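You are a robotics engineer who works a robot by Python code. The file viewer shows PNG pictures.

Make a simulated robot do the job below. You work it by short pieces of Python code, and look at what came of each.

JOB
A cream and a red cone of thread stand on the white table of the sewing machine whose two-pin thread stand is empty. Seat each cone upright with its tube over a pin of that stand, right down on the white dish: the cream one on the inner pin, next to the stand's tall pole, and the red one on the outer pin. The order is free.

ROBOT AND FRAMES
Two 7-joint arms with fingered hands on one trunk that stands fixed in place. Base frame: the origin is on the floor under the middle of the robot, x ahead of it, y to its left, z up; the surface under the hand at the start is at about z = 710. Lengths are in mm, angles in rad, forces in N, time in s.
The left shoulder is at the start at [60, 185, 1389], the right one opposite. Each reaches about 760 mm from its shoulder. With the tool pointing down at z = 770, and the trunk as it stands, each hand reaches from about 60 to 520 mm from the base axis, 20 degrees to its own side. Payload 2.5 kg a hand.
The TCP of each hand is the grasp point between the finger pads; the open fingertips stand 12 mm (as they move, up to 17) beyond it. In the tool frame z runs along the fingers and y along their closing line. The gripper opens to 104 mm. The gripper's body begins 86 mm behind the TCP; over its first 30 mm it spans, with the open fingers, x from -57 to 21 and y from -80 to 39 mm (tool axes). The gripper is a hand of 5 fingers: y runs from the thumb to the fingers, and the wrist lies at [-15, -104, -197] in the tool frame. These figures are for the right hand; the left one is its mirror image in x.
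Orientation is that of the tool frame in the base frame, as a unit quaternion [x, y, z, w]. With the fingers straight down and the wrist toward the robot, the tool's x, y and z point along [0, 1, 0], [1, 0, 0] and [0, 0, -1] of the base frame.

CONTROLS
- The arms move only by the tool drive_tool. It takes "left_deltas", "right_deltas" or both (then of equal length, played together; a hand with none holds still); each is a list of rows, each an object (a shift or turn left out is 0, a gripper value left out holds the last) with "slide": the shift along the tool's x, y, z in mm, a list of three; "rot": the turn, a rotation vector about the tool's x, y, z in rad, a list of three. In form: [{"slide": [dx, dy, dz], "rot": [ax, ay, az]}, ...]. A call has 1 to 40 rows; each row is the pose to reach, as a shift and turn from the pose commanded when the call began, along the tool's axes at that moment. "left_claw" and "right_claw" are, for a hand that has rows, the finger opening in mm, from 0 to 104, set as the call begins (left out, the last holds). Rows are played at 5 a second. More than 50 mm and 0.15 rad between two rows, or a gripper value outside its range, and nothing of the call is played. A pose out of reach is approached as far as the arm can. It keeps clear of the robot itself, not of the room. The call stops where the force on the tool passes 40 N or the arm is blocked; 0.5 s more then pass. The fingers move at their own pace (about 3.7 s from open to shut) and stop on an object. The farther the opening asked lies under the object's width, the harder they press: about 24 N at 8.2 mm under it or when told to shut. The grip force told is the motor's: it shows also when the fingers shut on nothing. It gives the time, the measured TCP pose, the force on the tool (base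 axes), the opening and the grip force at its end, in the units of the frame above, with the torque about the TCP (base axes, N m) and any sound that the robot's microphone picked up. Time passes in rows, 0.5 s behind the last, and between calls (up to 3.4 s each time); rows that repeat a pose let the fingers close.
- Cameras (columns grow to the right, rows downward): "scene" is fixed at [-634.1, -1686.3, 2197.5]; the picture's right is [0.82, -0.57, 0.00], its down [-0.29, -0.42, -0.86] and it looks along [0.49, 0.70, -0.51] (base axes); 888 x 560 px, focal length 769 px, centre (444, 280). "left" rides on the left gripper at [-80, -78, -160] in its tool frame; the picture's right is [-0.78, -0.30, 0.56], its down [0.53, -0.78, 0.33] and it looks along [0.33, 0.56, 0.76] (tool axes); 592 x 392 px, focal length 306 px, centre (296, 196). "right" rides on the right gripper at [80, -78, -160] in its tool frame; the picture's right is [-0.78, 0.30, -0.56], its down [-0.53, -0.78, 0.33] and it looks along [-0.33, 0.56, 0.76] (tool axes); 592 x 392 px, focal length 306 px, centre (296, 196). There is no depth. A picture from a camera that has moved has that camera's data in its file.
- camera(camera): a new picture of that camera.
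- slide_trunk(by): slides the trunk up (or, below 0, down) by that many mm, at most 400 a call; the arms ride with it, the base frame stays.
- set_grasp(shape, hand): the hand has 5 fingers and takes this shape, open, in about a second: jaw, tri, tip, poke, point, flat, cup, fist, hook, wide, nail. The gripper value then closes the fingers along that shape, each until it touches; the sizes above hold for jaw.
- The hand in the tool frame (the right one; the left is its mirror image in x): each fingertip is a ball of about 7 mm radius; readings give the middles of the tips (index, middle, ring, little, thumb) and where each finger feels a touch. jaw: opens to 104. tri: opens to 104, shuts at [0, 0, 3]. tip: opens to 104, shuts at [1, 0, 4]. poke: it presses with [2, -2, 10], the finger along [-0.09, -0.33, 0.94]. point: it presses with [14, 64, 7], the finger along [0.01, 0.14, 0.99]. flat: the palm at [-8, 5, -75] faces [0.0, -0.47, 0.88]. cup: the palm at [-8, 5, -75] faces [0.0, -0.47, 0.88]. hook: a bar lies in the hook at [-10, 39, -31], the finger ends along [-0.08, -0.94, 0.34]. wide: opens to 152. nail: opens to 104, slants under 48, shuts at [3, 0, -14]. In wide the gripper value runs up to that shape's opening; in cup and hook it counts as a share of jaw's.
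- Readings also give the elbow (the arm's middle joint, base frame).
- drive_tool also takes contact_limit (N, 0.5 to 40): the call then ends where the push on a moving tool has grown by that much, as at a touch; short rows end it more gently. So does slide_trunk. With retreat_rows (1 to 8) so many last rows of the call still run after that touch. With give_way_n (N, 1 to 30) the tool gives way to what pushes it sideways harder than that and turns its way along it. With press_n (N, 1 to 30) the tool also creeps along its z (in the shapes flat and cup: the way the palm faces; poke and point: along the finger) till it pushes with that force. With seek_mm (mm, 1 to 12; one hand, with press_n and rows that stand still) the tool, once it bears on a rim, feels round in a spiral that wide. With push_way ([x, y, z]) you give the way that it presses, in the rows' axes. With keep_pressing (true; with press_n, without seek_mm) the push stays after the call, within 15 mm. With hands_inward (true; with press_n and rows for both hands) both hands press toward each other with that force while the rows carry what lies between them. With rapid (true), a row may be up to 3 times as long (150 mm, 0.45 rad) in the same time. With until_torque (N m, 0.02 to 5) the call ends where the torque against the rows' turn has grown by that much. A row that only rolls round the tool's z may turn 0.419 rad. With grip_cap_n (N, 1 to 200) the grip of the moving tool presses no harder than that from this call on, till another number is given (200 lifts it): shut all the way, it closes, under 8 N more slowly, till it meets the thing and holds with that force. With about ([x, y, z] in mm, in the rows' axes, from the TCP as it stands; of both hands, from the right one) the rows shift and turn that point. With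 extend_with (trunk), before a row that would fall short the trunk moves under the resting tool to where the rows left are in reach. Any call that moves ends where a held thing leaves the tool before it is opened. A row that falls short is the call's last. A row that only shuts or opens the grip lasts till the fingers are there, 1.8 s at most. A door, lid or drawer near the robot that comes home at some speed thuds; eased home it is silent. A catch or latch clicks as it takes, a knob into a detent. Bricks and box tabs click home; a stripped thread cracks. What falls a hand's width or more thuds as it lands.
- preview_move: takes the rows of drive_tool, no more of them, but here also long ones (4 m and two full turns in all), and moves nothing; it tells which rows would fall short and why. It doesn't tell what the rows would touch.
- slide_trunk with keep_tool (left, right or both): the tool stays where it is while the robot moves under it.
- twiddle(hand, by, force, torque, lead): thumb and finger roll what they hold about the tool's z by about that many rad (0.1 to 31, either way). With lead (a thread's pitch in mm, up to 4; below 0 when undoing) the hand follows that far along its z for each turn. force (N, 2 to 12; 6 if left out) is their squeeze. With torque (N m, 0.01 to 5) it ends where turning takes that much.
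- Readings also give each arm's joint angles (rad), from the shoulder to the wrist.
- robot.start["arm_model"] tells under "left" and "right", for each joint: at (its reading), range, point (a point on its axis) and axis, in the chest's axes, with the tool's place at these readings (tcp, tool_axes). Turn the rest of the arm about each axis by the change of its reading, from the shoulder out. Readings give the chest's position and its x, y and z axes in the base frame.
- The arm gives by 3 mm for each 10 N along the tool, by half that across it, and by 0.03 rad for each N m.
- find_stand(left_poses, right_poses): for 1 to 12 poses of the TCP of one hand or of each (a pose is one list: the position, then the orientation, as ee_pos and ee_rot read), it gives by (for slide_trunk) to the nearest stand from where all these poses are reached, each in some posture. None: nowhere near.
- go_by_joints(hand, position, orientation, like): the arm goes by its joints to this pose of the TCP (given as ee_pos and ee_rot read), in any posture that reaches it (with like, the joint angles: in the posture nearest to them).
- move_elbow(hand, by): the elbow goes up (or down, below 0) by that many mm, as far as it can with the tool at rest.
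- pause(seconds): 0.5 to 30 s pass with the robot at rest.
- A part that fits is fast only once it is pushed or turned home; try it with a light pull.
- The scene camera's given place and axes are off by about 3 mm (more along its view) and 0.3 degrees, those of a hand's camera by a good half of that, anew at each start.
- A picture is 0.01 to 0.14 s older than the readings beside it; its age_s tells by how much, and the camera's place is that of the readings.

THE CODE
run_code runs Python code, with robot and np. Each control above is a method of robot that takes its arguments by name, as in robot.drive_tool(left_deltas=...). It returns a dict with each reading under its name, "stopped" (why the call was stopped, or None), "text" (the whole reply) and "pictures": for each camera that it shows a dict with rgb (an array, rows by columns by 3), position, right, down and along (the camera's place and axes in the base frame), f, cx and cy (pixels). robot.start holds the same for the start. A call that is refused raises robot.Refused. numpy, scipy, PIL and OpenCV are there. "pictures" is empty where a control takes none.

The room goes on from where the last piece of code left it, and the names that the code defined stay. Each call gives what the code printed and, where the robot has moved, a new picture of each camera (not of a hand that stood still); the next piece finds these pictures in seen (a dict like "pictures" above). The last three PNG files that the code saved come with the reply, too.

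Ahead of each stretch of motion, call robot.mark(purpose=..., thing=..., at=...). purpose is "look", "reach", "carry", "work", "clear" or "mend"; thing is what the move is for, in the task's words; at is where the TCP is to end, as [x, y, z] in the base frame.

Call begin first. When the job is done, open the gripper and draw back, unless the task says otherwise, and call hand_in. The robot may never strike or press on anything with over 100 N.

Request:
begin()

```text
The code runs in /workdir/runs/start0.
time_s: 0.0
left_ee_pos: [442.9, 6.0, 1325.6]
left_ee_rot: [0.707, 0.707, -0.001, 0.0]
left_contact_force: [1.0, -0.7, -1.5]
left_torque: [0.0, 0.04, -0.01]
left_grip_width: 103.6
left_grasp_force: 0.0
left_shape: jaw
left_fingertips: [[-6.2, 57.9, 3.0], [11.0, 59.0, 4.9], [28.2, 59.9, 0.0], [43.3, 57.1, -19.7], [0.0, -58.6, 1.8]]
left_joint angles: [1.66, 0.349, -1.164, 1.859, 1.107, -1.88, 1.328]
left_elbow: [315.7, 261.0, 1419.6]
right_ee_pos: [338.0, -409.4, 1292.7]
right_ee_rot: [0.708, 0.707, 0.0, 0.0]
right_contact_force: [0.7, -0.1, -0.7]
right_torque: [-0.01, -0.01, -0.04]
right_grip_width: 103.6
right_grasp_force: 0.1
right_shape: jaw
right_fingertips: [[5.8, 57.6, 3.1], [-11.2, 59.3, 4.2], [-27.6, 59.4, -0.1], [-42.6, 56.6, -18.0], [-0.1, -58.9, 1.3]]
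right_joint angles: [-0.005, 1.119, 0.846, 2.037, 1.307, -1.85, 0.117]
right_elbow: [72.1, -433.7, 1281.2]
trunk travel left (down, up): [-784.0, 156.0]
chest position: [-0.3, -0.3, 1388.8]
chest axes: [[1.0, 0.0, 0.0], [0.0, 1.0, 0.0], [0.0, 0.0, 1.0]]
at 0 s; pictures: scene, right, left
```

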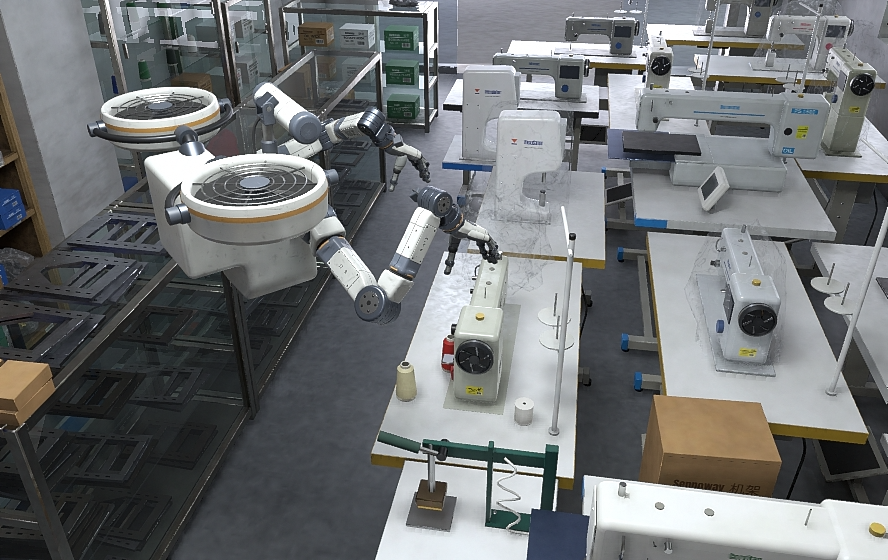

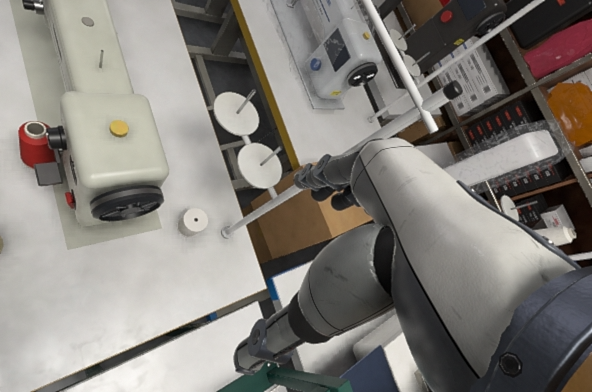

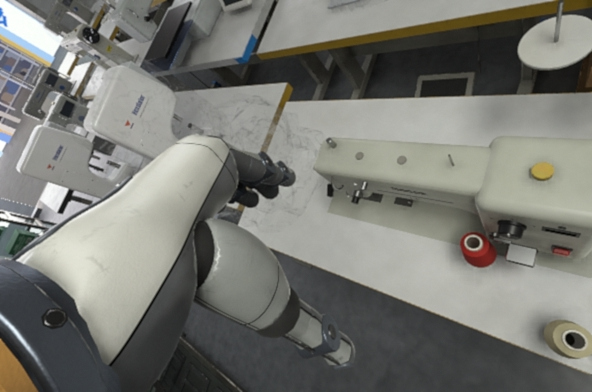

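```python
from PIL import Image
import json
S=robot.start
print(S.keys())
P0=S['pictures']
for k,p in P0.items():
    print(k,{a:(np.round(b,4).tolist() if a!='rgb' else b.shape) for a,b in p.items()})
print(S['arm_model'])
def crop(p,box,s,name):
    im=Image.fromarray(np.asarray(p['rgb']).astype(np.uint8)).crop(box)
    im=im.resize((im.width*s,im.height*s),Image.BICUBIC); im.save(name)
crop(P0['scene'],(370,190,610,470),4,'a.png')
crop(P0['right'],(0,60,300,280),4,'b.png')
crop(P0['left'],(400,0,592,392),3,'c.png')
```

```text
dict_keys(['stopped', 'text', 'time_s', 'left_ee_pos', 'left_ee_rot', 'left_contact_force', 'left_torque', 'left_grip_width', 'left_grasp_force', 'left_shape', 'left_fingertips', 'left_joint angles', 'left_elbow', 'right_ee_pos', 'right_ee_rot', 'right_contact_force', 'right_torque', 'right_grip_width', 'right_grasp_force', 'right_shape', 'right_fingertips', 'right_joint angles', 'right_elbow', 'trunk travel left (down, up)', 'chest position', 'chest axes', 'pictures', 'arm_model'])
scene {'position': [-634.1, -1686.3, 2197.5], 'right': [0.8185, -0.5745, 0.0], 'down': [-0.2926, -0.4168, -0.8606], 'along': [0.4944, 0.7044, -0.5092], 'f': 769.3, 'cx': 444.0, 'cy': 280.0, 'age_s': 0.105, 'rgb': (560, 888, 3)}
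right {'position': [260.2, -329.8, 1452.6], 'right': [0.2954, -0.7757, 0.5576], 'down': [-0.7773, -0.5345, -0.3319], 'along': [0.5555, -0.3354, -0.7609], 'f': 305.9, 'cx': 296.0, 'cy': 196.0, 'age_s': 0.104, 'rgb': (392, 592, 3)}
left {'position': [364.4, -73.7, 1485.5], 'right': [-0.2961, -0.7771, -0.5553], 'down': [-0.7775, 0.5338, -0.3326], 'along': [0.5549, 0.3333, -0.7622], 'f': 305.9, 'cx': 296.0, 'cy': 196.0, 'age_s': 0.102, 'rgb': (392, 592, 3)}
{'left': {'at': [1.66016, 0.34994, -1.16361, 1.8593, 1.10602, -1.88007, 1.32785], 'range': [[-1.15192, 2.96706], [-0.40143, 2.56563], [-2.56563, 2.56563], [0.03491, 2.51327], [-2.86234, 2.86234], [-2.00713, 2.00713], [-3.00197, 3.00197]], 'point': [[60.0, 126.2, 0.0], [60.0, 185.0, 0.0], [135.8, 212.8, 6.8], [318.2, 260.3, 31.1], [337.7, 185.0, 66.8], [337.8, 21.6, 134.2], [370.9, 21.6, 90.3]], 'axis': [[0.0, -1.0, 0.0], [-0.0893, 0.0, 0.996], [-0.9356, -0.3428, -0.0839], [0.2172, -0.372, -0.9024], [-0.0004, 0.9245, -0.3812], [-0.7752, -0.2411, -0.5839], [-0.6017, -0.0002, 0.7987]], 'slides': [False, False, False, False, False, False, False], 'tcp': [442.2, 6.6, -63.0], 'tool_axes': [[-0.0005, 1.0, -0.0002], [1.0, 0.0005, -0.0002], [-0.0002, -0.0002, -1.0]]}, 'right': {'at': [-0.00489, 1.11945, 0.84631, 2.0361, 1.30743, -1.85092, 0.11641], 'range': [[-1.15192, 2.96706], [-0.40143, 2.56563], [-2.56563, 2.56563], [0.03491, 2.51327], [-2.86234, 2.86234], [-2.00713, 2.00713], [-3.00197, 3.00197]], 'point': [[60.0, -126.2, 0.0], [60.0, -185.0, 0.0], [59.8, -257.9, -35.3], [72.7, -434.5, -104.3], [128.3, -444.2, -40.0], [233.7, -424.4, 100.6], [266.8, -424.5, 56.7]], 'axis': [[0.0, -1.0, 0.0], [-1.0, 0.0, 0.0049], [-0.0021, -0.8999, -0.4361], [-0.746, -0.289, 0.6], [0.5961, 0.1119, 0.795], [0.0925, -0.9932, 0.0704], [0.6017, -0.0006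, -0.7987]], 'slides': [False, False, False, False, False, False, False], 'tcp': [338.1, -409.6, -96.7], 'tool_axes': [[0.0003, 1.0, -0.0005], [1.0, -0.0003, -0.0002], [-0.0002, -0.0005, -1.0]]}}
at 0 s; pictures: a.png, b.png, c.png
```

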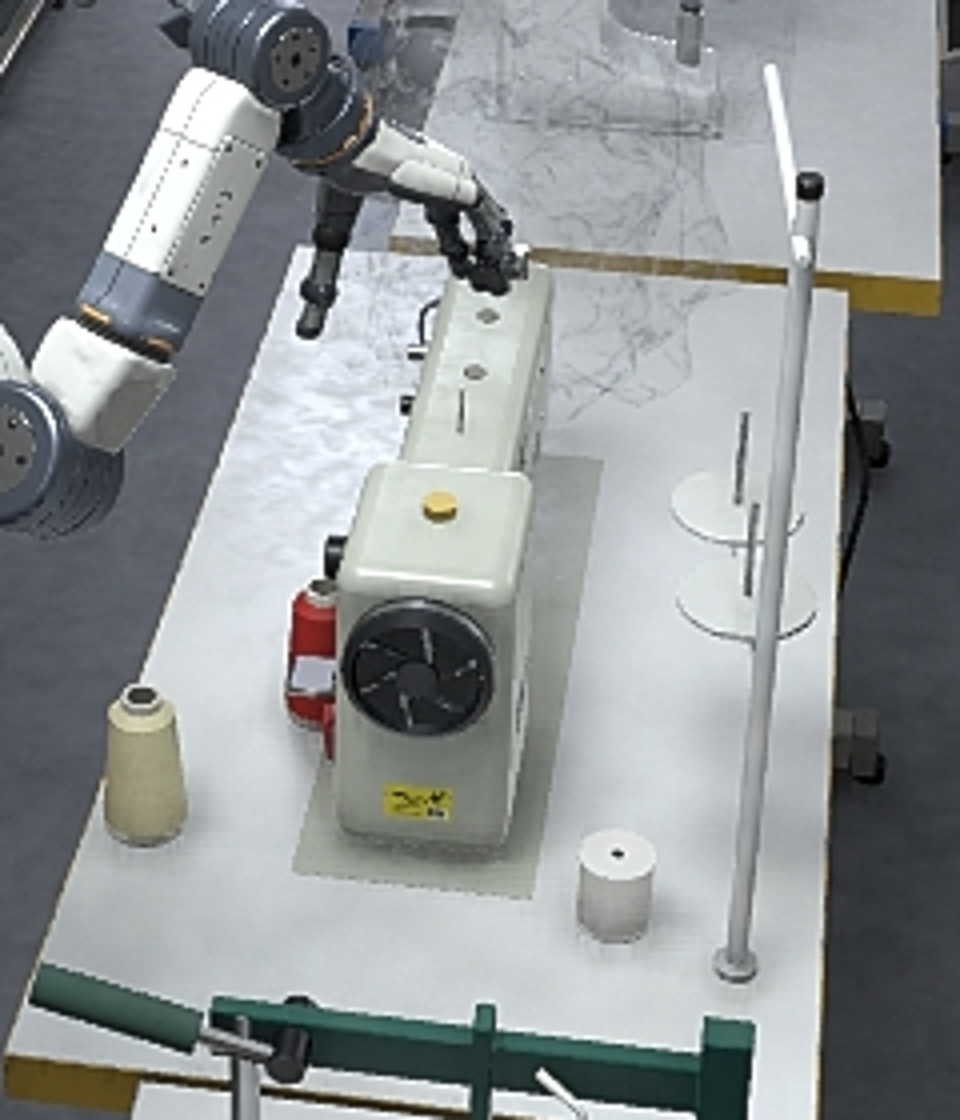

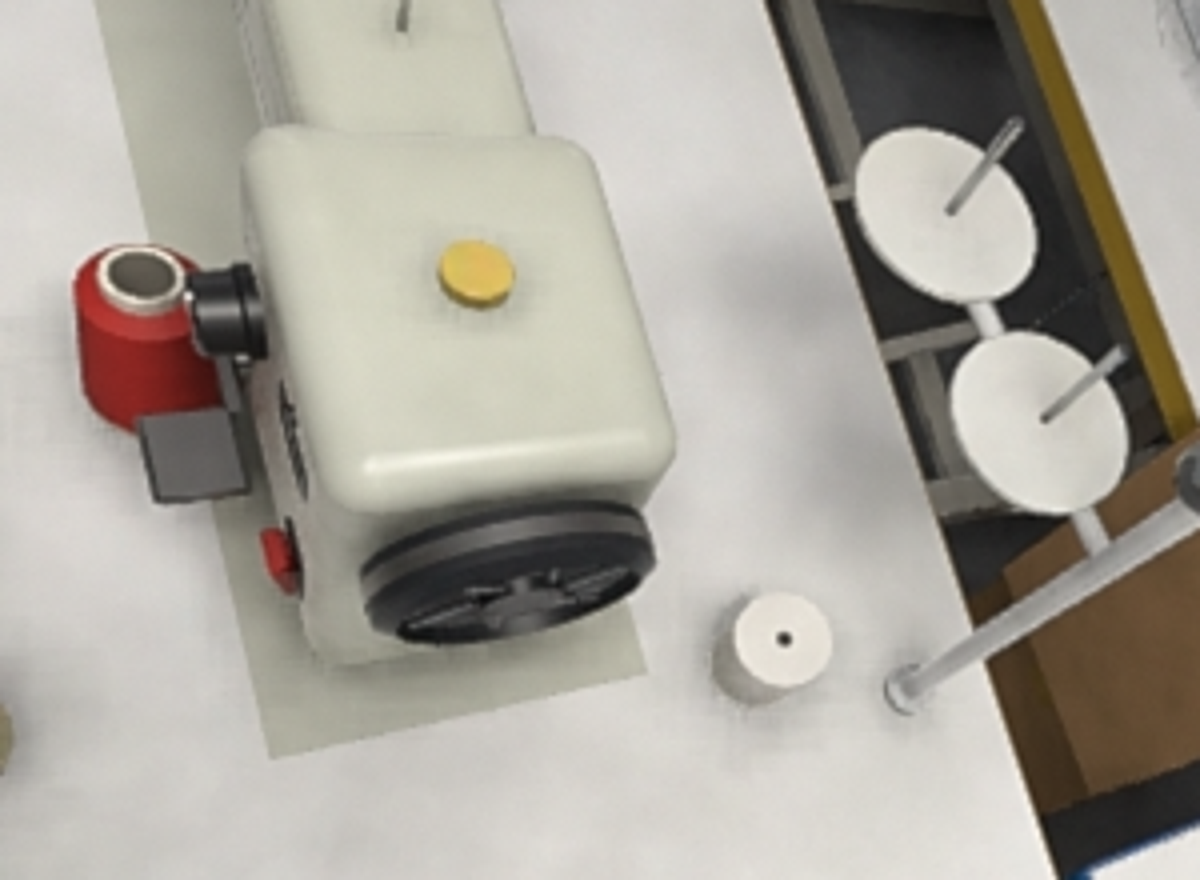

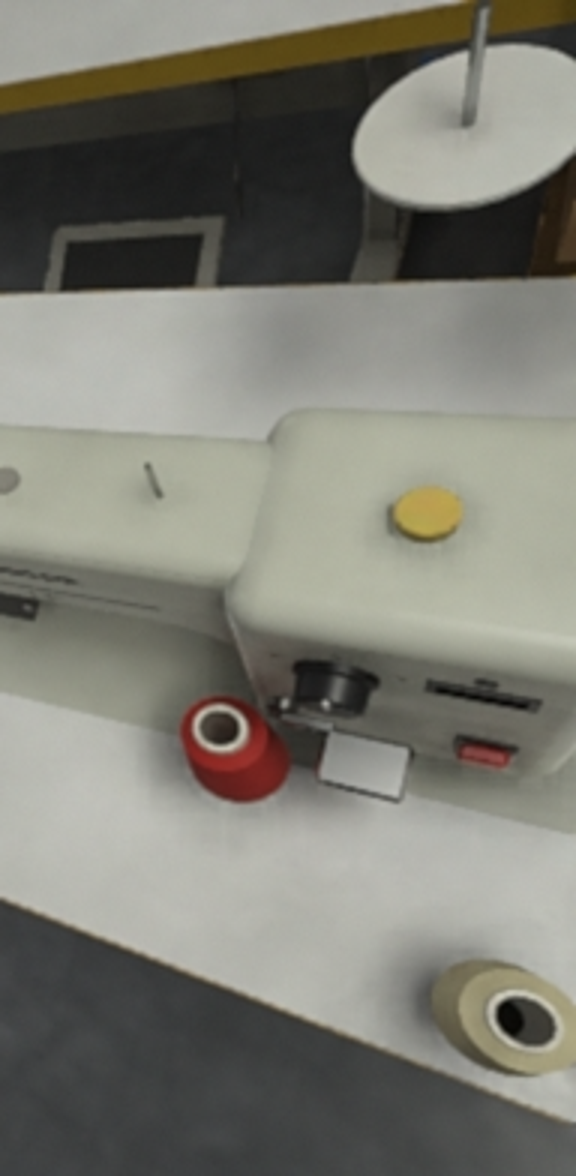

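```python
def ray(p,uv):
    d=np.array(p['along'])+np.array(p['right'])*(uv[0]-p['cx'])/p['f']+np.array(p['down'])*(uv[1]-p['cy'])/p['f']
    return np.array(p['position'],float),d/np.linalg.norm(d)
def proj(p,X):
    d=np.asarray(X,float)-np.array(p['position'])
    z=d@np.array(p['along'])
    return np.stack([p['cx']+p['f']*(d@np.array(p['right']))/z,p['cy']+p['f']*(d@np.array(p['down']))/z],-1)
def tri(*obs):
    A=np.zeros((3,3));b=np.zeros(3)
    for p,uv in obs:
        o,d=ray(p,uv);M=np.eye(3)-np.outer(d,d);A+=M;b+=M@o
    X=np.linalg.solve(A,b)
    return np.round(X,1),[np.round(proj(p,X)-uv,1).tolist() for p,uv in obs]
def onz(p,uv,z):
    o,d=ray(p,uv);return np.round(o+d*(z-o[2])/d[2],1)
sc,r,l=P0['scene'],P0['right'],P0['left']
A=lambda x,y:(sc,np.array([370+x/4,190+y/4]))
B=lambda x,y:(r,np.array([x/4,60+y/4]))
C=lambda x,y:(l,np.array([400+x/3,y/3]))
print('yellow',tri(A(439,503),B(477,270),C(428,511)))
print('red top',tri(A(322,587),B(141,274),C(220,727)))
print('cream top',tri(A(143,695),C(525,1020)))
print('outer base',tri(A(738,502),B(950,212),C(468,124)))
print('outer top',tri(A(746,412),B(1018,122)))
print('inner base',tri(A(748,595),B(1045,419)))
print('inner top',tri(A(756,504),B(1124,350)))
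print('pole base',tri(A(736,964),B(903,690)))
print('white spool',tri(A(617,853),B(784,638)))
print('pole top',tri(A(810,180),(r,np.array([455,88]))))
print('bar end',tri(A(800,245),(r,np.array([434,131]))))
print('mach pin base',tri(A(460,432),B(402,30),C(160,497)))
print('plate corner',tri(A(293,872),B(272,758)),tri(A(532,897),B(648,673)))
print('lever',tri(B(155,502),C(403,799)),tri(B(138,418),C(318,783)))
crop(sc,(525,270,595,370),10,'a.png')
crop(r,(200,75,310,200),8,'b.png')
crop(sc,(385,315,475,415),10,'c.png')
```

```text
yellow (array([ 526.2, -218.9,  973.3]), [[1.0, -0.4], [-0.1, -0.3], [0.8, 2.3]])
red top (array([513.6, -93. , 832.4]), [[1.2, -0.3], [-0.1, -0.0], [0.3, 2.1]])
cream top (array([ 324.6, -129.2,  830.9]), [[1.0, -0.1], [0.2, 2.2]])
outer base (array([ 689.8, -354.4,  983.9]), [[0.3, -0.0], [0.0, -0.8], [0.9, 0.8]])
outer top (array([ 687.6, -354.8, 1059.9]), [[-0.2, 0.2], [0.3, -0.4]])
inner base (array([ 616.9, -444.1,  983.4]), [[0.1, -0.1], [-0.1, 0.1]])
inner top (array([ 616.7, -443.9, 1057.8]), [[-0.0, -0.0], [0.0, 0.0]])
pole base (array([ 574.7, -505.7,  716. ]), [[-0.4, 0.2], [0.4, -0.3]])
white spool (array([ 539. , -415.6,  774.1]), [[0.2, -0.1], [-0.3, 0.2]])
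pole top (array([ 575.2, -505.5, 1340.3]), [[-0.1, 0.4], [0.7, -0.9]])
bar end (array([ 552.3, -523.4, 1307.2]), [[-0.6, 1.6], [2.7, -3.2]])
mach pin base (array([ 609.7, -135. ,  960.5]), [[0.8, -0.2], [-0.4, -0.7], [0.7, 1.3]])
plate corner (array([ 379.1, -240. ,  712.7]), [[0.2, -0.0], [-0.4, 0.2]]) (array([ 503.4, -366.4,  716.3]), [[0.1, -0.1], [-0.2, 0.1]])
lever (array([ 439.8, -152.6,  805.7]), [[1.6, -0.8], [0.4, 1.5]]) (array([ 468.9, -122.4,  799.5]), [[0.6, -0.2], [0.1, 0.5]])
at 0 s; pictures: a.png, b.png, c.png
```

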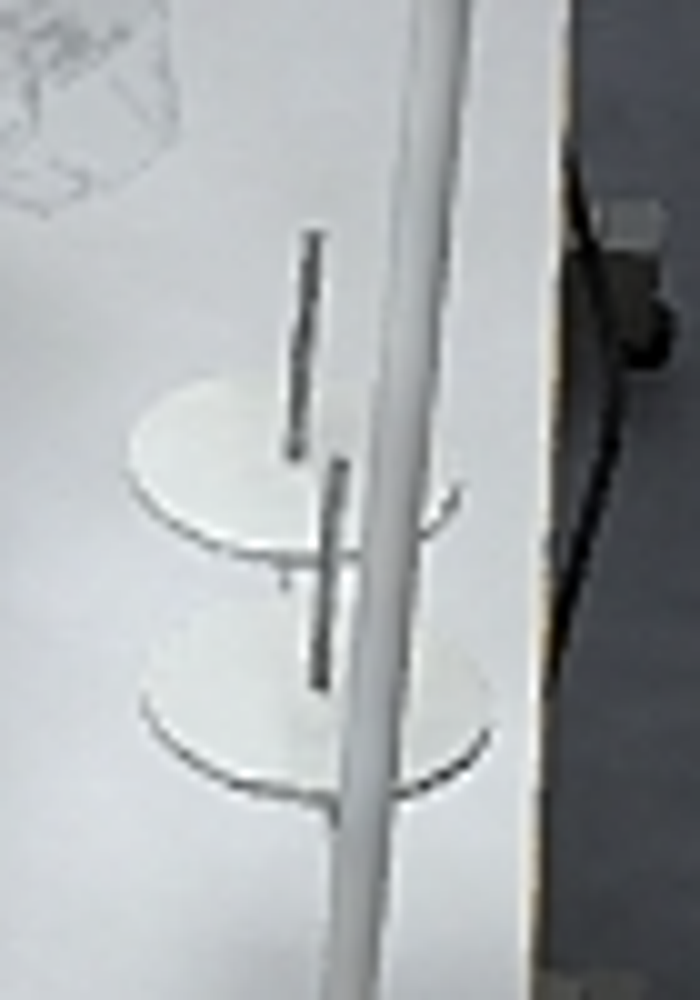

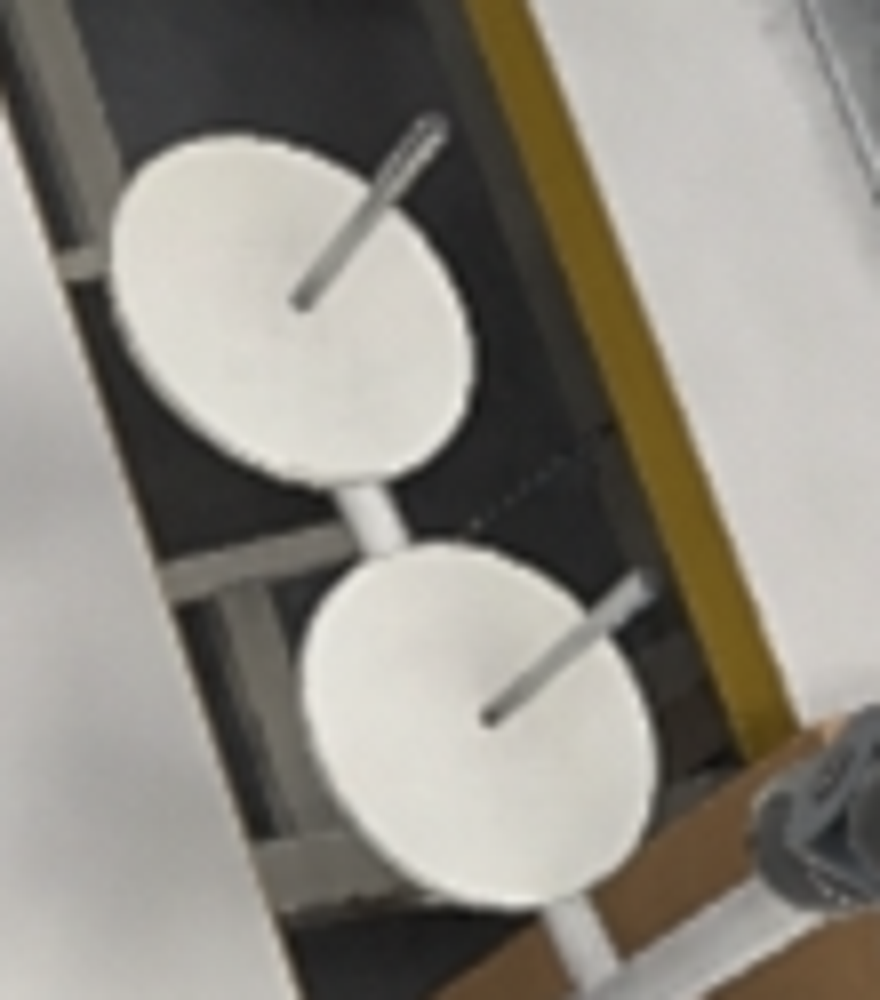

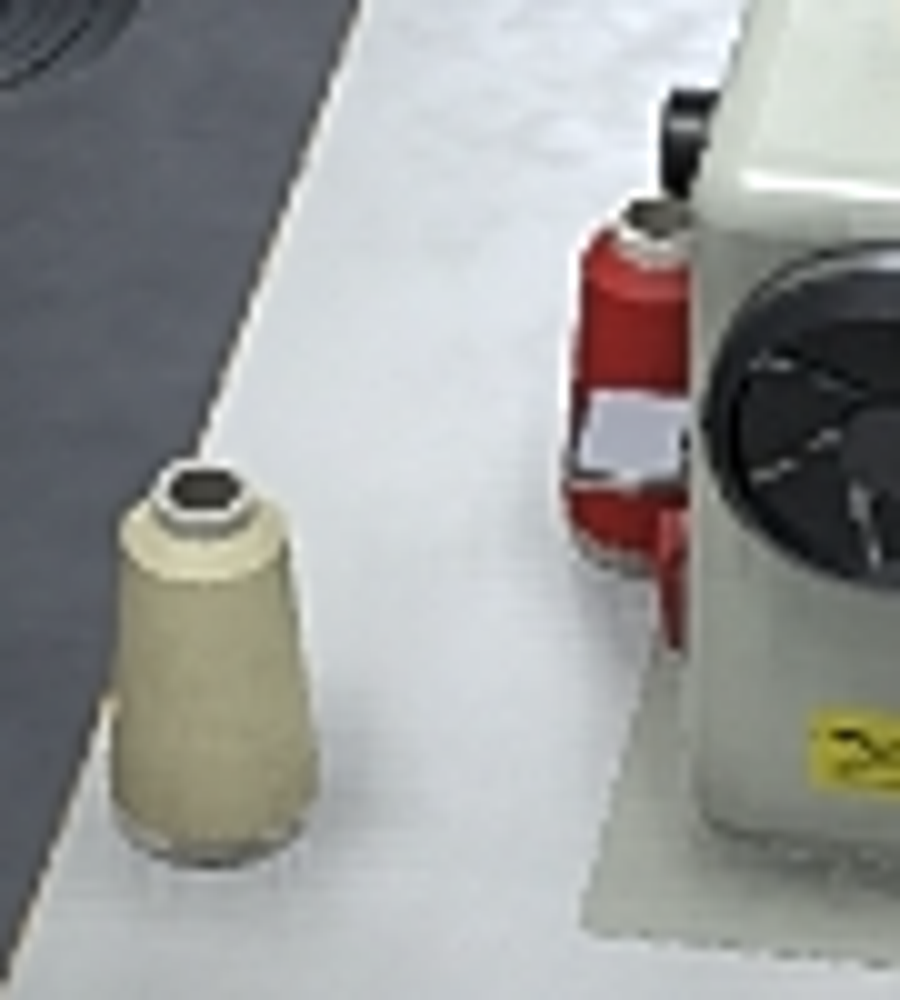

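```python
def avg(cam,n=6):
    ps=[robot.camera(camera=cam)['pictures'][cam] for i in range(n)]
    p=dict(ps[0]);p['rgb']=np.mean([q['rgb'] for q in ps],0);return p
sc=avg('scene');r=avg('right');l=avg('left')
crop(r,(0,80,110,220),8,'a.png')
crop(l,(440,170,592,285),8,'b.png')
crop(r,(330,0,500,150),6,'c.png')
```

```text
at 0 s; pictures: a.png, b.png, c.png
```

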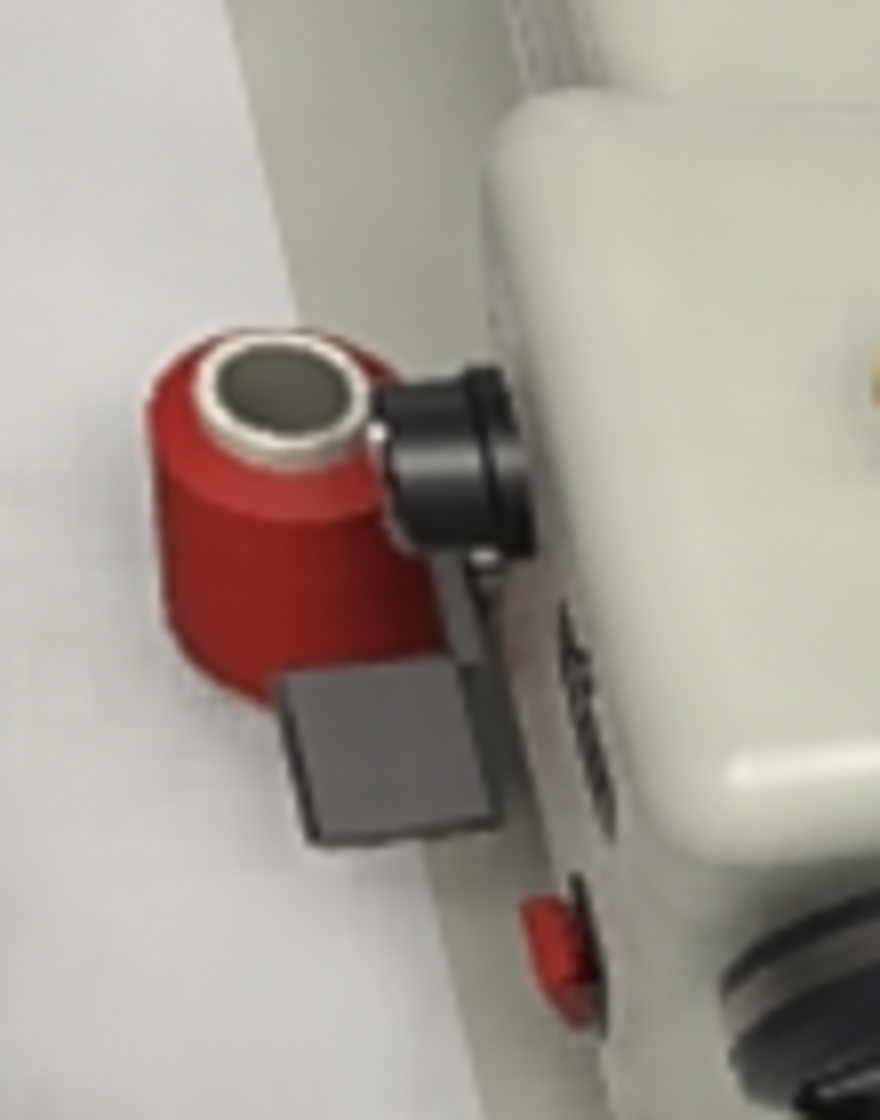

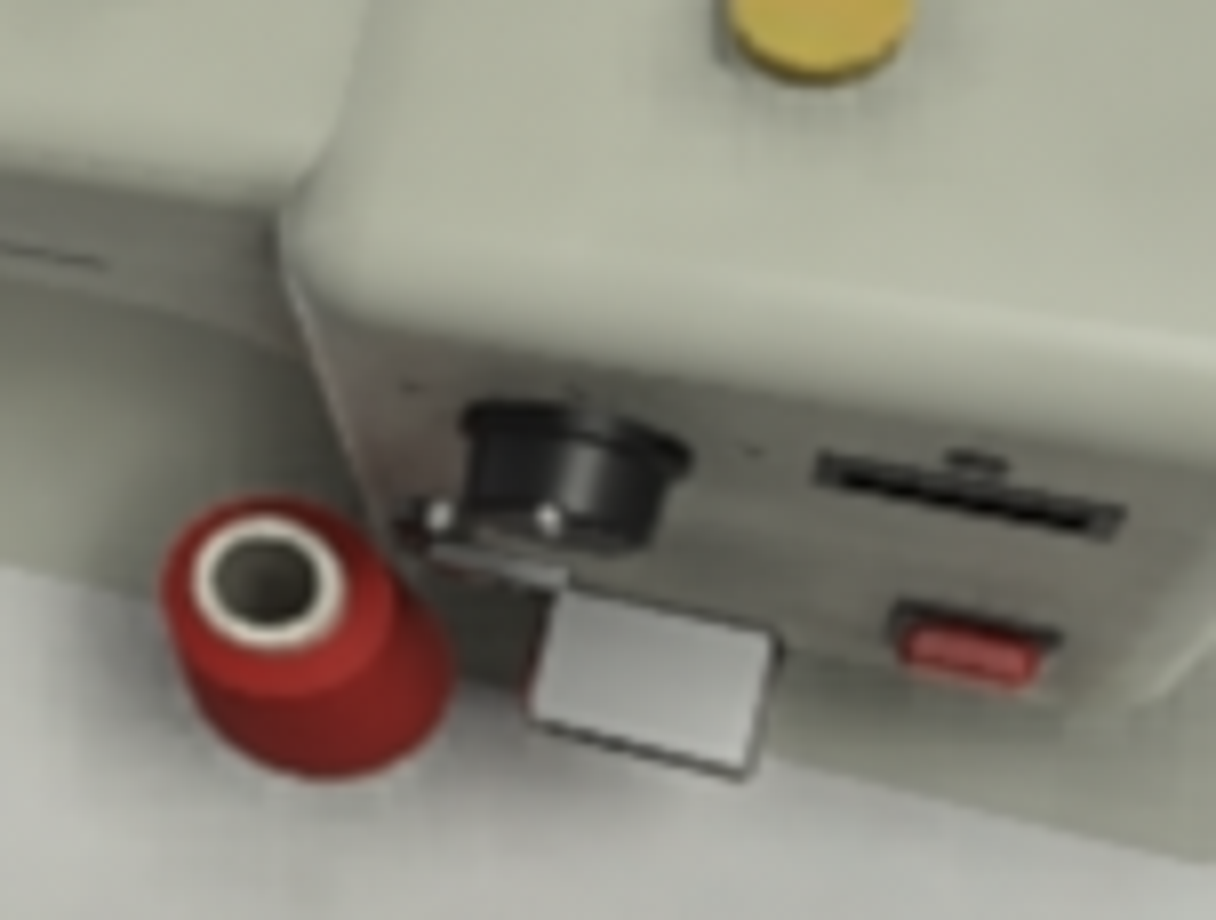

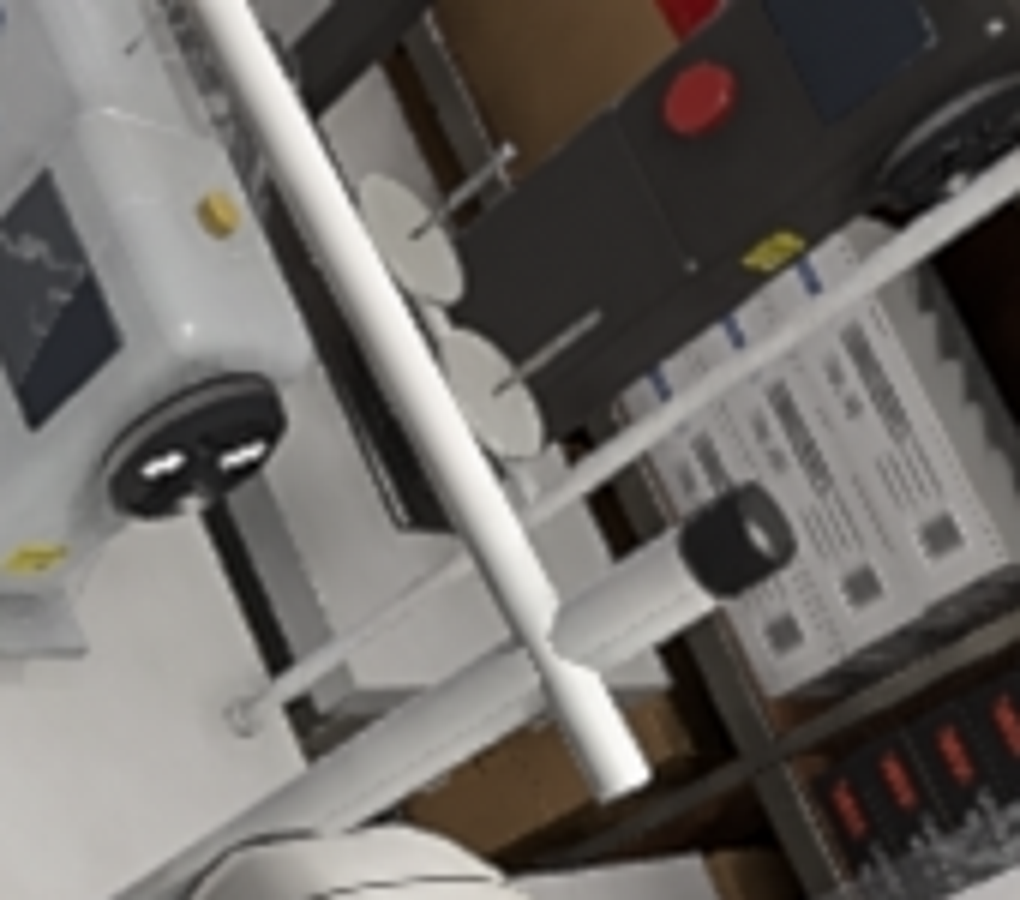

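```python
B2=lambda x,y:(r,np.array([x/8,80+y/8]))
C2=lambda x,y:(l,np.array([440+x/8,170+y/8]))
A2=lambda x,y:(sc,np.array([385+x/10,315+y/10]))
# machine axis from plate edge
e1=onz(*B(272,758),713);e2=onz(*B(93,0),713);print(e1,e2,np.degrees(np.arctan2(*(e2-e1)[[1,0]])))
av=(e2-e1)/np.linalg.norm(e2-e1);bv=np.array([av[1],-av[0],0])
ab=lambda X:np.round([X@av,X@bv,X[2]],1)
def T(n,*o):
    X,e=tri(*o);print(n,X,'ab',ab(X),e);return X
T('red top',B2(283,388),C2(267,580),A2(661,217))
T('lever1',B2(312,842),C2(745,778))
T('lever2',B2(278,680),C2(524,715))
T('lever3',B2(455,657),C2(565,590))
T('lever4',B2(497,822),C2(780,632))
T('knob dot',B2(378,433),C2(548,516))
T('pivot',B2(485,555),C2(440,515))
T('switch',B2(548,955),C2(972,645))
T('yellow',A(439,503),B(477,270),C(428,511))
T('cream top',A(143,695),C(525,1020))
for n,o in dict(colFL=B(250,135),colFR=B(340,500),colBL=B(590,145),colBR=B(675,460)).items(): print(n,ab(onz(*o,958)))
print('colFL',ab(onz(*C2(285,270),955)))
print('arm front edge',ab(onz(*C2(0,165),950)),ab(onz(*C2(280,205),950)))
print('bar', onz(*A(770,68),1307),onz(*A(800,245),1307),onz(r,(330+220/6,0),1307),onz(r,(330+625/6,785/6),1307))
print('table edge',ab(onz(*A(300,247),713)),ab(onz(*A(8,1055),713)),ab(onz(*A(848,292),713)))
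print('green handle', onz(*A(35,985),950),onz(*A(35,985),1000),onz(*A(35,985),1050))
from PIL import ImageDraw
def circle(c,rad,n=48,axis=None):
    t=np.linspace(0,2*np.pi,n)
    if axis is None: u,v=np.array([1,0,0.]),np.array([0,1,0.])
    else:
        u=np.cross(axis,[0.3,1,0.1]);u/=np.linalg.norm(u);v=np.cross(axis,u)
    return np.array(c)+rad*(np.outer(np.cos(t),u)+np.outer(np.sin(t),v))
def overlay(p,box,s,curves,name,col=(0,255,0)):
    im=Image.fromarray(np.asarray(p['rgb']).astype(np.uint8)).crop(box)
    im=im.resize((im.width*s,im.height*s),Image.BICUBIC);d=ImageDraw.Draw(im)
    for c in curves:
        uv=(proj(p,c)-box[:2])*s;d.line([tuple(x) for x in uv],fill=col,width=1)
    im.save(name)
prof=[(0,27),(8,32),(104,25),(113,15),(119,15),(119,11)]
def conecurves(b,axis=np.array([0,0,1.])): return [circle(np.array(b)+h*axis,rr,axis=axis) for h,rr in prof]
cs=onz(*A2(205,488),832);rs=onz(*B2(283,388),832)
print(cs,rs)
overlay(sc,(385,345,430,415),14,conecurves(cs-[0,0,119]),'a.png')
overlay(r,(0,110,80,190),12,conecurves(rs-[0,0,119]),'b.png')
cl=onz(*C(525,1020),832);print(cl)
overlay(l,(530,305,592,370),14,conecurves(cl-[0,0,119]),'c.png')
```

```text
[ 379.6 -240.4  713. ] [684.9  65.7 713. ] 45.07496990096751
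red top [514.2 -93.2 832.2] ab [297.1 429.9 832.2] [[0.2, -0.1], [0.2, 1.7], [0.8, -0.2]]
lever1 [ 440.7 -151.1  801.2] ab [204.2 418.7 801.2] [[1.0, -0.5], [0.2, 0.9]]
lever2 [ 470.6 -122.9  797.1] ab [245.3 420.  797.1] [[1.5, -0.7], [0.3, 1.4]]
lever3 [ 490.8 -145.9  804.9] ab [243.3 450.5 804.9] [[0.8, -0.4], [0.2, 0.8]]
lever4 [ 463.7 -174.8  802.3] ab [203.7 451.8 802.3] [[1.2, -0.6], [0.3, 1.2]]
knob dot [ 484.1 -140.2  912.4] ab [242.6 441.8 912.4] [[1.0, -0.4], [0.2, 0.9]]
pivot [ 517.6 -134.6  801.7] ab [270.2 461.5 801.7] [[1.3, -0.6], [0.3, 1.2]]
switch [ 444.3 -201.1  802.2] ab [171.4 456.6 802.2] [[2.1, -1.2], [0.7, 2.2]]
yellow [ 526.2 -218.9  973.3] ab [216.6 527.1 973.3] [[1.0, -0.4], [-0.1, -0.3], [0.8, 2.3]]
cream top [ 324.6 -129.2  830.9] ab [137.7 321.1 830.9] [[1.0, -0.1], [0.2, 2.2]]
colFL [283.5 467.8 958. ]
colFR [134.9 467.  958. ]
colBL [283.7 588.  958. ]
colBR [133.9 584.  958. ]
colFL [291.1 471.2 955. ]
arm front edge [349.  485.5 950. ] [295.6 486.  950. ]
bar [ 716.1 -321.1 1307. ] [ 559.5 -517.9 1307. ] [ 649.6 -389.6 1307. ] [ 544.  -519.8 1307. ]
table edge [1051.6  277.8  713. ] [-125.7  277.9  713. ] [1052.6  824.9  713. ]
green handle [  32.6 -467.1  950. ] [   5.9 -516.  1000. ] [ -20.8 -564.8 1050. ]
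[ 320.6 -128.7  832. ] [513.9 -93.1 832. ]
[ 327.2 -130.6  832. ]
at 0 s; pictures: a.png, b.png, c.png
```

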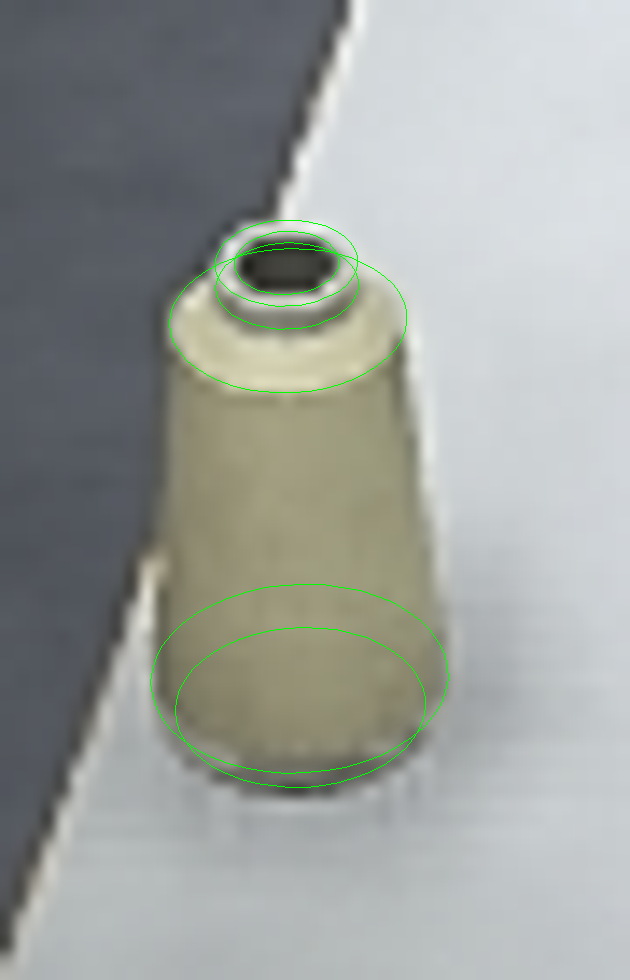

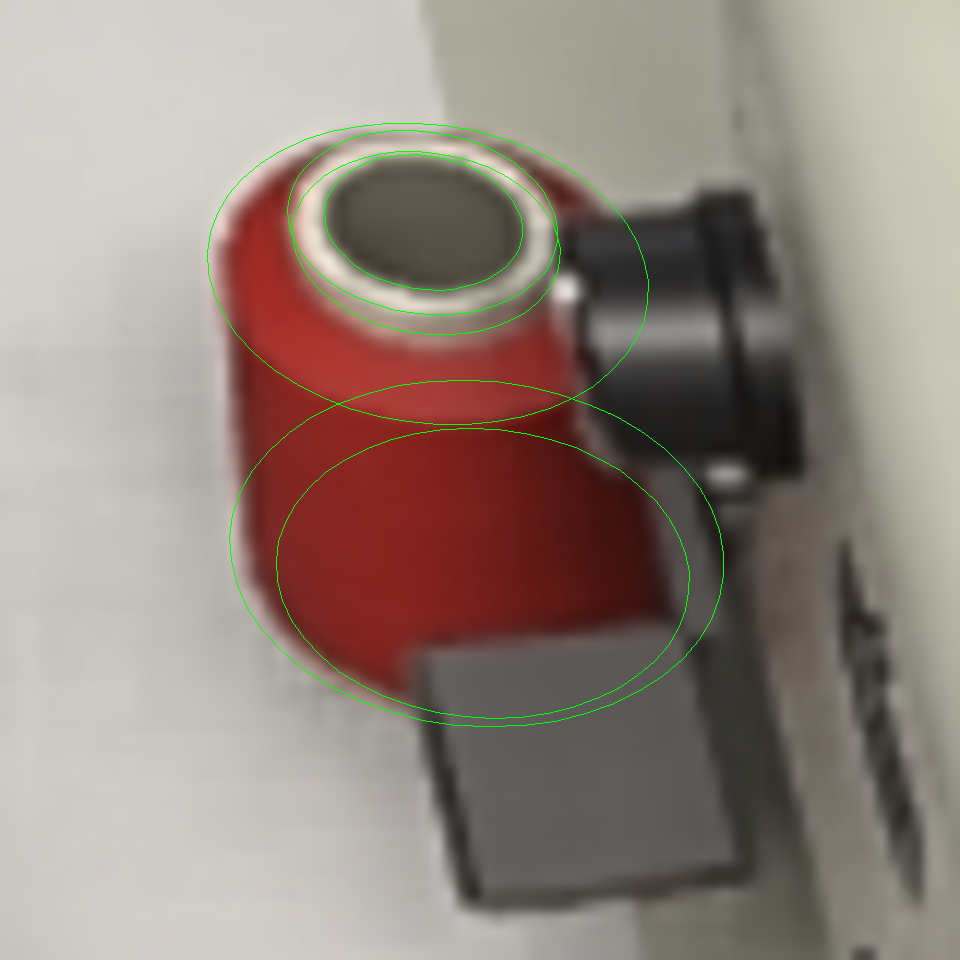

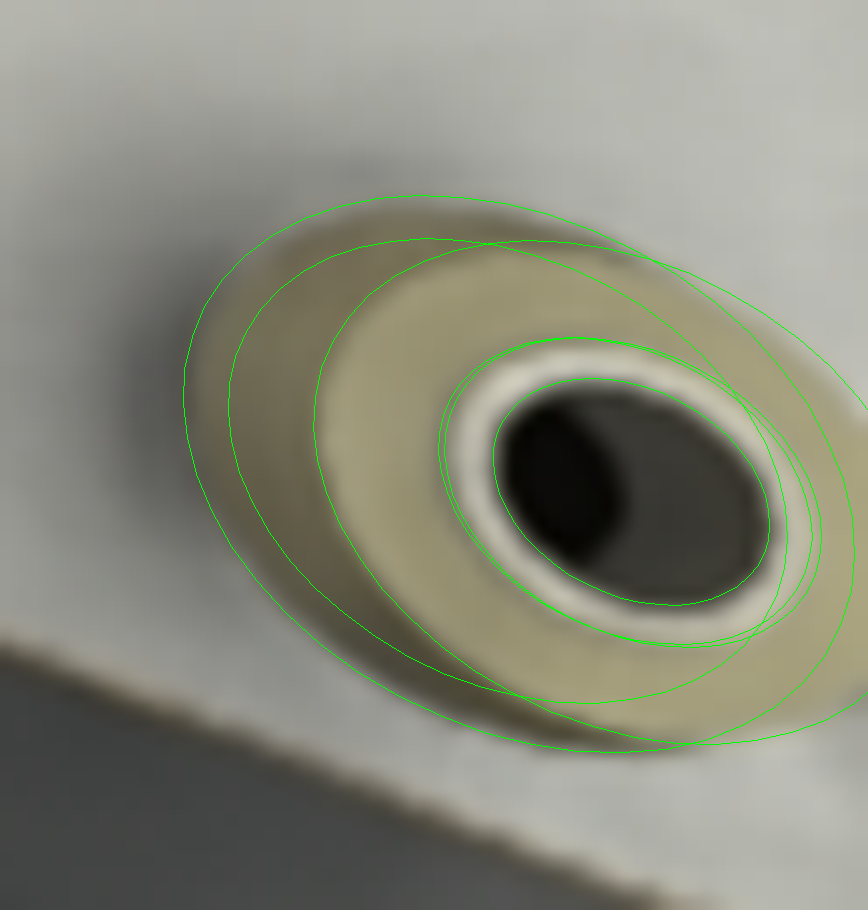

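```python
from scipy.spatial.transform import Rotation as Ro, Slerp
from scipy.optimize import least_squares
AM=S['arm_model']
def fk(q,h='right',cz=1389):
    m=AM[h];R=np.eye(3);t=np.zeros(3);pts=[]
    for i in range(7):
        p=np.array(m['point'][i]);a=np.array(m['axis'][i]);pts.append(R@p+t)
        Ri=Ro.from_rotvec(a/np.linalg.norm(a)*(q[i]-m['at'][i])).as_matrix()
        t=R@(p-Ri@p)+t;R=R@Ri
    o=np.array([0,0,cz])
    return R@np.array(m['tcp'])+t+o,R@np.array(m['tool_axes']).T,np.array(pts)+o
def ik(p,R,q0,h='right',cz=1389,w=2):
    lo,hi=np.array(AM[h]['range']).T
    def f(q):
        pp,RR,_=fk(q,h,cz);return np.r_[pp-p,200*Ro.from_matrix(RR@R.T).as_rotvec(),w*(q-q0)]
    s=least_squares(f,np.clip(q0,lo+.031,hi-.031),bounds=(lo+.03,hi-.03));return s.x,np.linalg.norm(s.fun[:6])
def Rg(th,tau):
    th,tau=np.radians([th,tau]);y=np.array([np.cos(th),np.sin(th),0]);zh=np.array([np.sin(th),-np.cos(th),0])
    z=zh*np.sin(tau)+np.array([0,0,-1])*np.cos(tau);return np.c_[np.cross(y,z),y,z]
q0=np.array(S['right_joint angles'])
for tau in (40,50):
  for n,p,ths in [('cream',[323,-129,787],(0,20,40,60,80)),('inner',[617,-444,1057],(10,25,40)),('innerUp',[617,-444,1147],(25,)),('red',[514,-93,787],(0,15,30)),('outer',[689,-354,1057],(20,35,50)),('outerUp',[689,-354,1147],(35,))]:
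    for th in ths:
        q,e=ik(np.array(p),Rg(th,tau),q0,cz=1249);pts=fk(q,cz=1249)[2]
        print(tau,n,th,np.round(q,2),round(e,1),'elbow',np.round(pts[3]),'wrist',np.round(pts[5]))
print('press',onz(sc,(431,508),713),onz(sc,(489,526),713))
b=onz(sc,(431,508),713)
for z in (900,950,1000): print(z,proj(sc,[b[0],b[1],z]))
crop(sc,(80,60,520,340),3,'a.png')
```

```text
40 cream 0 [ 0.02  0.23 -1.    1.69 -0.76 -1.64  0.75] 0.1 elbow [  77. -230.  983.] wrist [219. -14. 948.]
40 cream 20 [-0.15  0.35 -0.9   1.85 -0.82 -1.3   0.52] 0.1 elbow [  32. -263.  991.] wrist [185. -56. 948.]
40 cream 40 [-0.38  0.39 -0.65  1.96 -0.75 -0.84  0.17] 0.1 elbow [ -21. -277. 1007.] wrist [ 169. -108.  948.]
40 cream 60 [-0.54  0.34 -0.35  1.99 -0.1  -0.47 -0.7 ] 0.1 elbow [ -55. -270. 1019.] wrist [ 171. -162.  948.]
40 cream 80 [-0.39  0.7  -0.49  1.95  0.46 -0.34 -1.05] 0.1 elbow [  -5. -353. 1047.] wrist [ 191. -212.  948.]
40 inner 10 [ 0.91  0.59 -0.27  1.16  0.2  -1.19 -0.45] 0.1 elbow [ 251. -331. 1125.] wrist [ 494. -349. 1218.]
40 inner 25 [ 0.84  0.66 -0.18  1.2   0.48 -1.11 -0.78] 0.1 elbow [ 234. -348. 1120.] wrist [ 474. -384. 1218.]
40 inner 40 [ 0.84  0.69 -0.08  1.13  0.76 -1.11 -1.18] 0.1 elbow [ 229. -355. 1124.] wrist [ 463. -423. 1218.]
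40 innerUp 25 [ 1.08  0.67 -0.21  1.18  0.49 -1.31 -0.81] 0.1 elbow [ 258. -349. 1165.] wrist [ 474. -384. 1308.]
40 red 0 [ 0.6  -0.13 -0.89  0.78 -0.55 -1.29  0.76] 0.2 elbow [ 221. -134. 1037.] wrist [409.  22. 948.]
40 red 15 [ 0.45  0.   -0.84  1.08 -0.59 -1.15  0.51] 0.1 elbow [ 190. -171. 1012.] wrist [383.  -9. 948.]
40 red 30 [ 0.32  0.09 -0.72  1.26 -0.55 -0.92  0.21] 0.1 elbow [ 158. -195.  997.] wrist [366. -45. 948.]
40 outer 20 [ 1.12  0.35 -0.35  0.82  0.16 -1.03 -0.55] 0.1 elbow [ 298. -272. 1155.] wrist [ 551. -281. 1218.]
40 outer 35 [ 1.07  0.42 -0.26  0.88  0.44 -1.   -0.94] 0.1 elbow [ 288. -290. 1147.] wrist [ 537. -319. 1218.]
40 outer 50 [ 1.1   0.44 -0.15  0.78  0.7  -1.04 -1.38] 0.2 elbow [ 288. -297. 1156.] wrist [ 533. -360. 1218.]
40 outerUp 35 [ 1.28  0.42 -0.28  0.85  0.44 -1.17 -0.94] 0.2 elbow [ 304. -290. 1195.] wrist [ 537. -319. 1308.]
50 cream 0 [ 0.11  0.17 -1.12  1.52 -0.81 -1.76  0.76] 0.1 elbow [  98. -212.  982.] wrist [219.  12. 925.]
50 cream 20 [-0.06  0.32 -1.06  1.72 -0.94 -1.44  0.58] 0.1 elbow [  53. -253.  987.] wrist [177. -32. 925.]
50 cream 40 [-0.25  0.46 -0.91  1.85 -1.   -1.02  0.42] 0.1 elbow [  10. -292. 1005.] wrist [152. -88. 925.]
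50 cream 60 [-0.64  0.14 -0.24  1.92 -0.17 -0.24 -0.95] 0.1 elbow [ -84. -219. 1022.] wrist [ 148. -149.  925.]
50 cream 80 [-0.48  0.63 -0.47  1.9   0.2  -0.15 -1.02] 0.1 elbow [ -28. -337. 1043.] wrist [ 166. -207.  925.]
50 inner 10 [ 0.84  0.59 -0.32  1.24  0.04 -1.14 -0.39] 0.1 elbow [ 243. -329. 1111.] wrist [ 489. -323. 1195.]
50 inner 25 [ 0.74  0.67 -0.21  1.33  0.33 -1.02 -0.71] 0.1 elbow [ 218. -350. 1104.] wrist [ 462. -360. 1195.]
50 inner 40 [ 0.69  0.72 -0.1   1.3   0.7  -0.95 -1.12] 0.1 elbow [ 205. -362. 1105.] wrist [ 446. -403. 1195.]
50 innerUp 25 [ 0.96  0.69 -0.24  1.34  0.39 -1.23 -0.77] 0.1 elbow [ 243. -354. 1144.] wrist [ 462. -360. 1285.]
50 red 0 [ 0.73 -0.32 -1.01  0.32 -0.59 -1.25  0.89] 0.7 elbow [ 235.  -84. 1069.] wrist [409.  48. 926.]
50 red 15 [ 0.52 -0.06 -0.99  0.89 -0.68 -1.22  0.62] 0.2 elbow [ 202. -152. 1021.] wrist [376.  16. 925.]
50 red 30 [ 0.37  0.08 -0.89  1.16 -0.73 -1.    0.39] 0.1 elbow [ 169. -191. 1001.] wrist [353. -23. 925.]
50 outer 20 [ 1.03  0.36 -0.41  0.94 -0.   -0.99 -0.47] 0.1 elbow [ 289. -272. 1134.] wrist [ 542. -257. 1195.]
50 outer 35 [ 0.95  0.44 -0.31  1.05  0.31 -0.91 -0.85] 0.1 elbow [ 272. -295. 1121.] wrist [ 522. -298. 1195.]
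50 outer 50 [ 0.94  0.48 -0.2   1.01  0.68 -0.91 -1.32] 0.1 elbow [ 266. -307. 1122.] wrist [ 513. -343. 1195.]
50 outerUp 35 [ 1.14  0.45 -0.33  1.06  0.36 -1.11 -0.89] 0.1 elbow [ 291. -297. 1164.] wrist [ 522. -298. 1285.]
press [ 130.9 -539.2  713. ] [ 215.1 -669.   713. ]
900 [430.31426174 452.72643817]
950 [430.12296528 436.96690456]
1000 [429.92624521 420.76055839]
at 0 s; pictures: a.png
```

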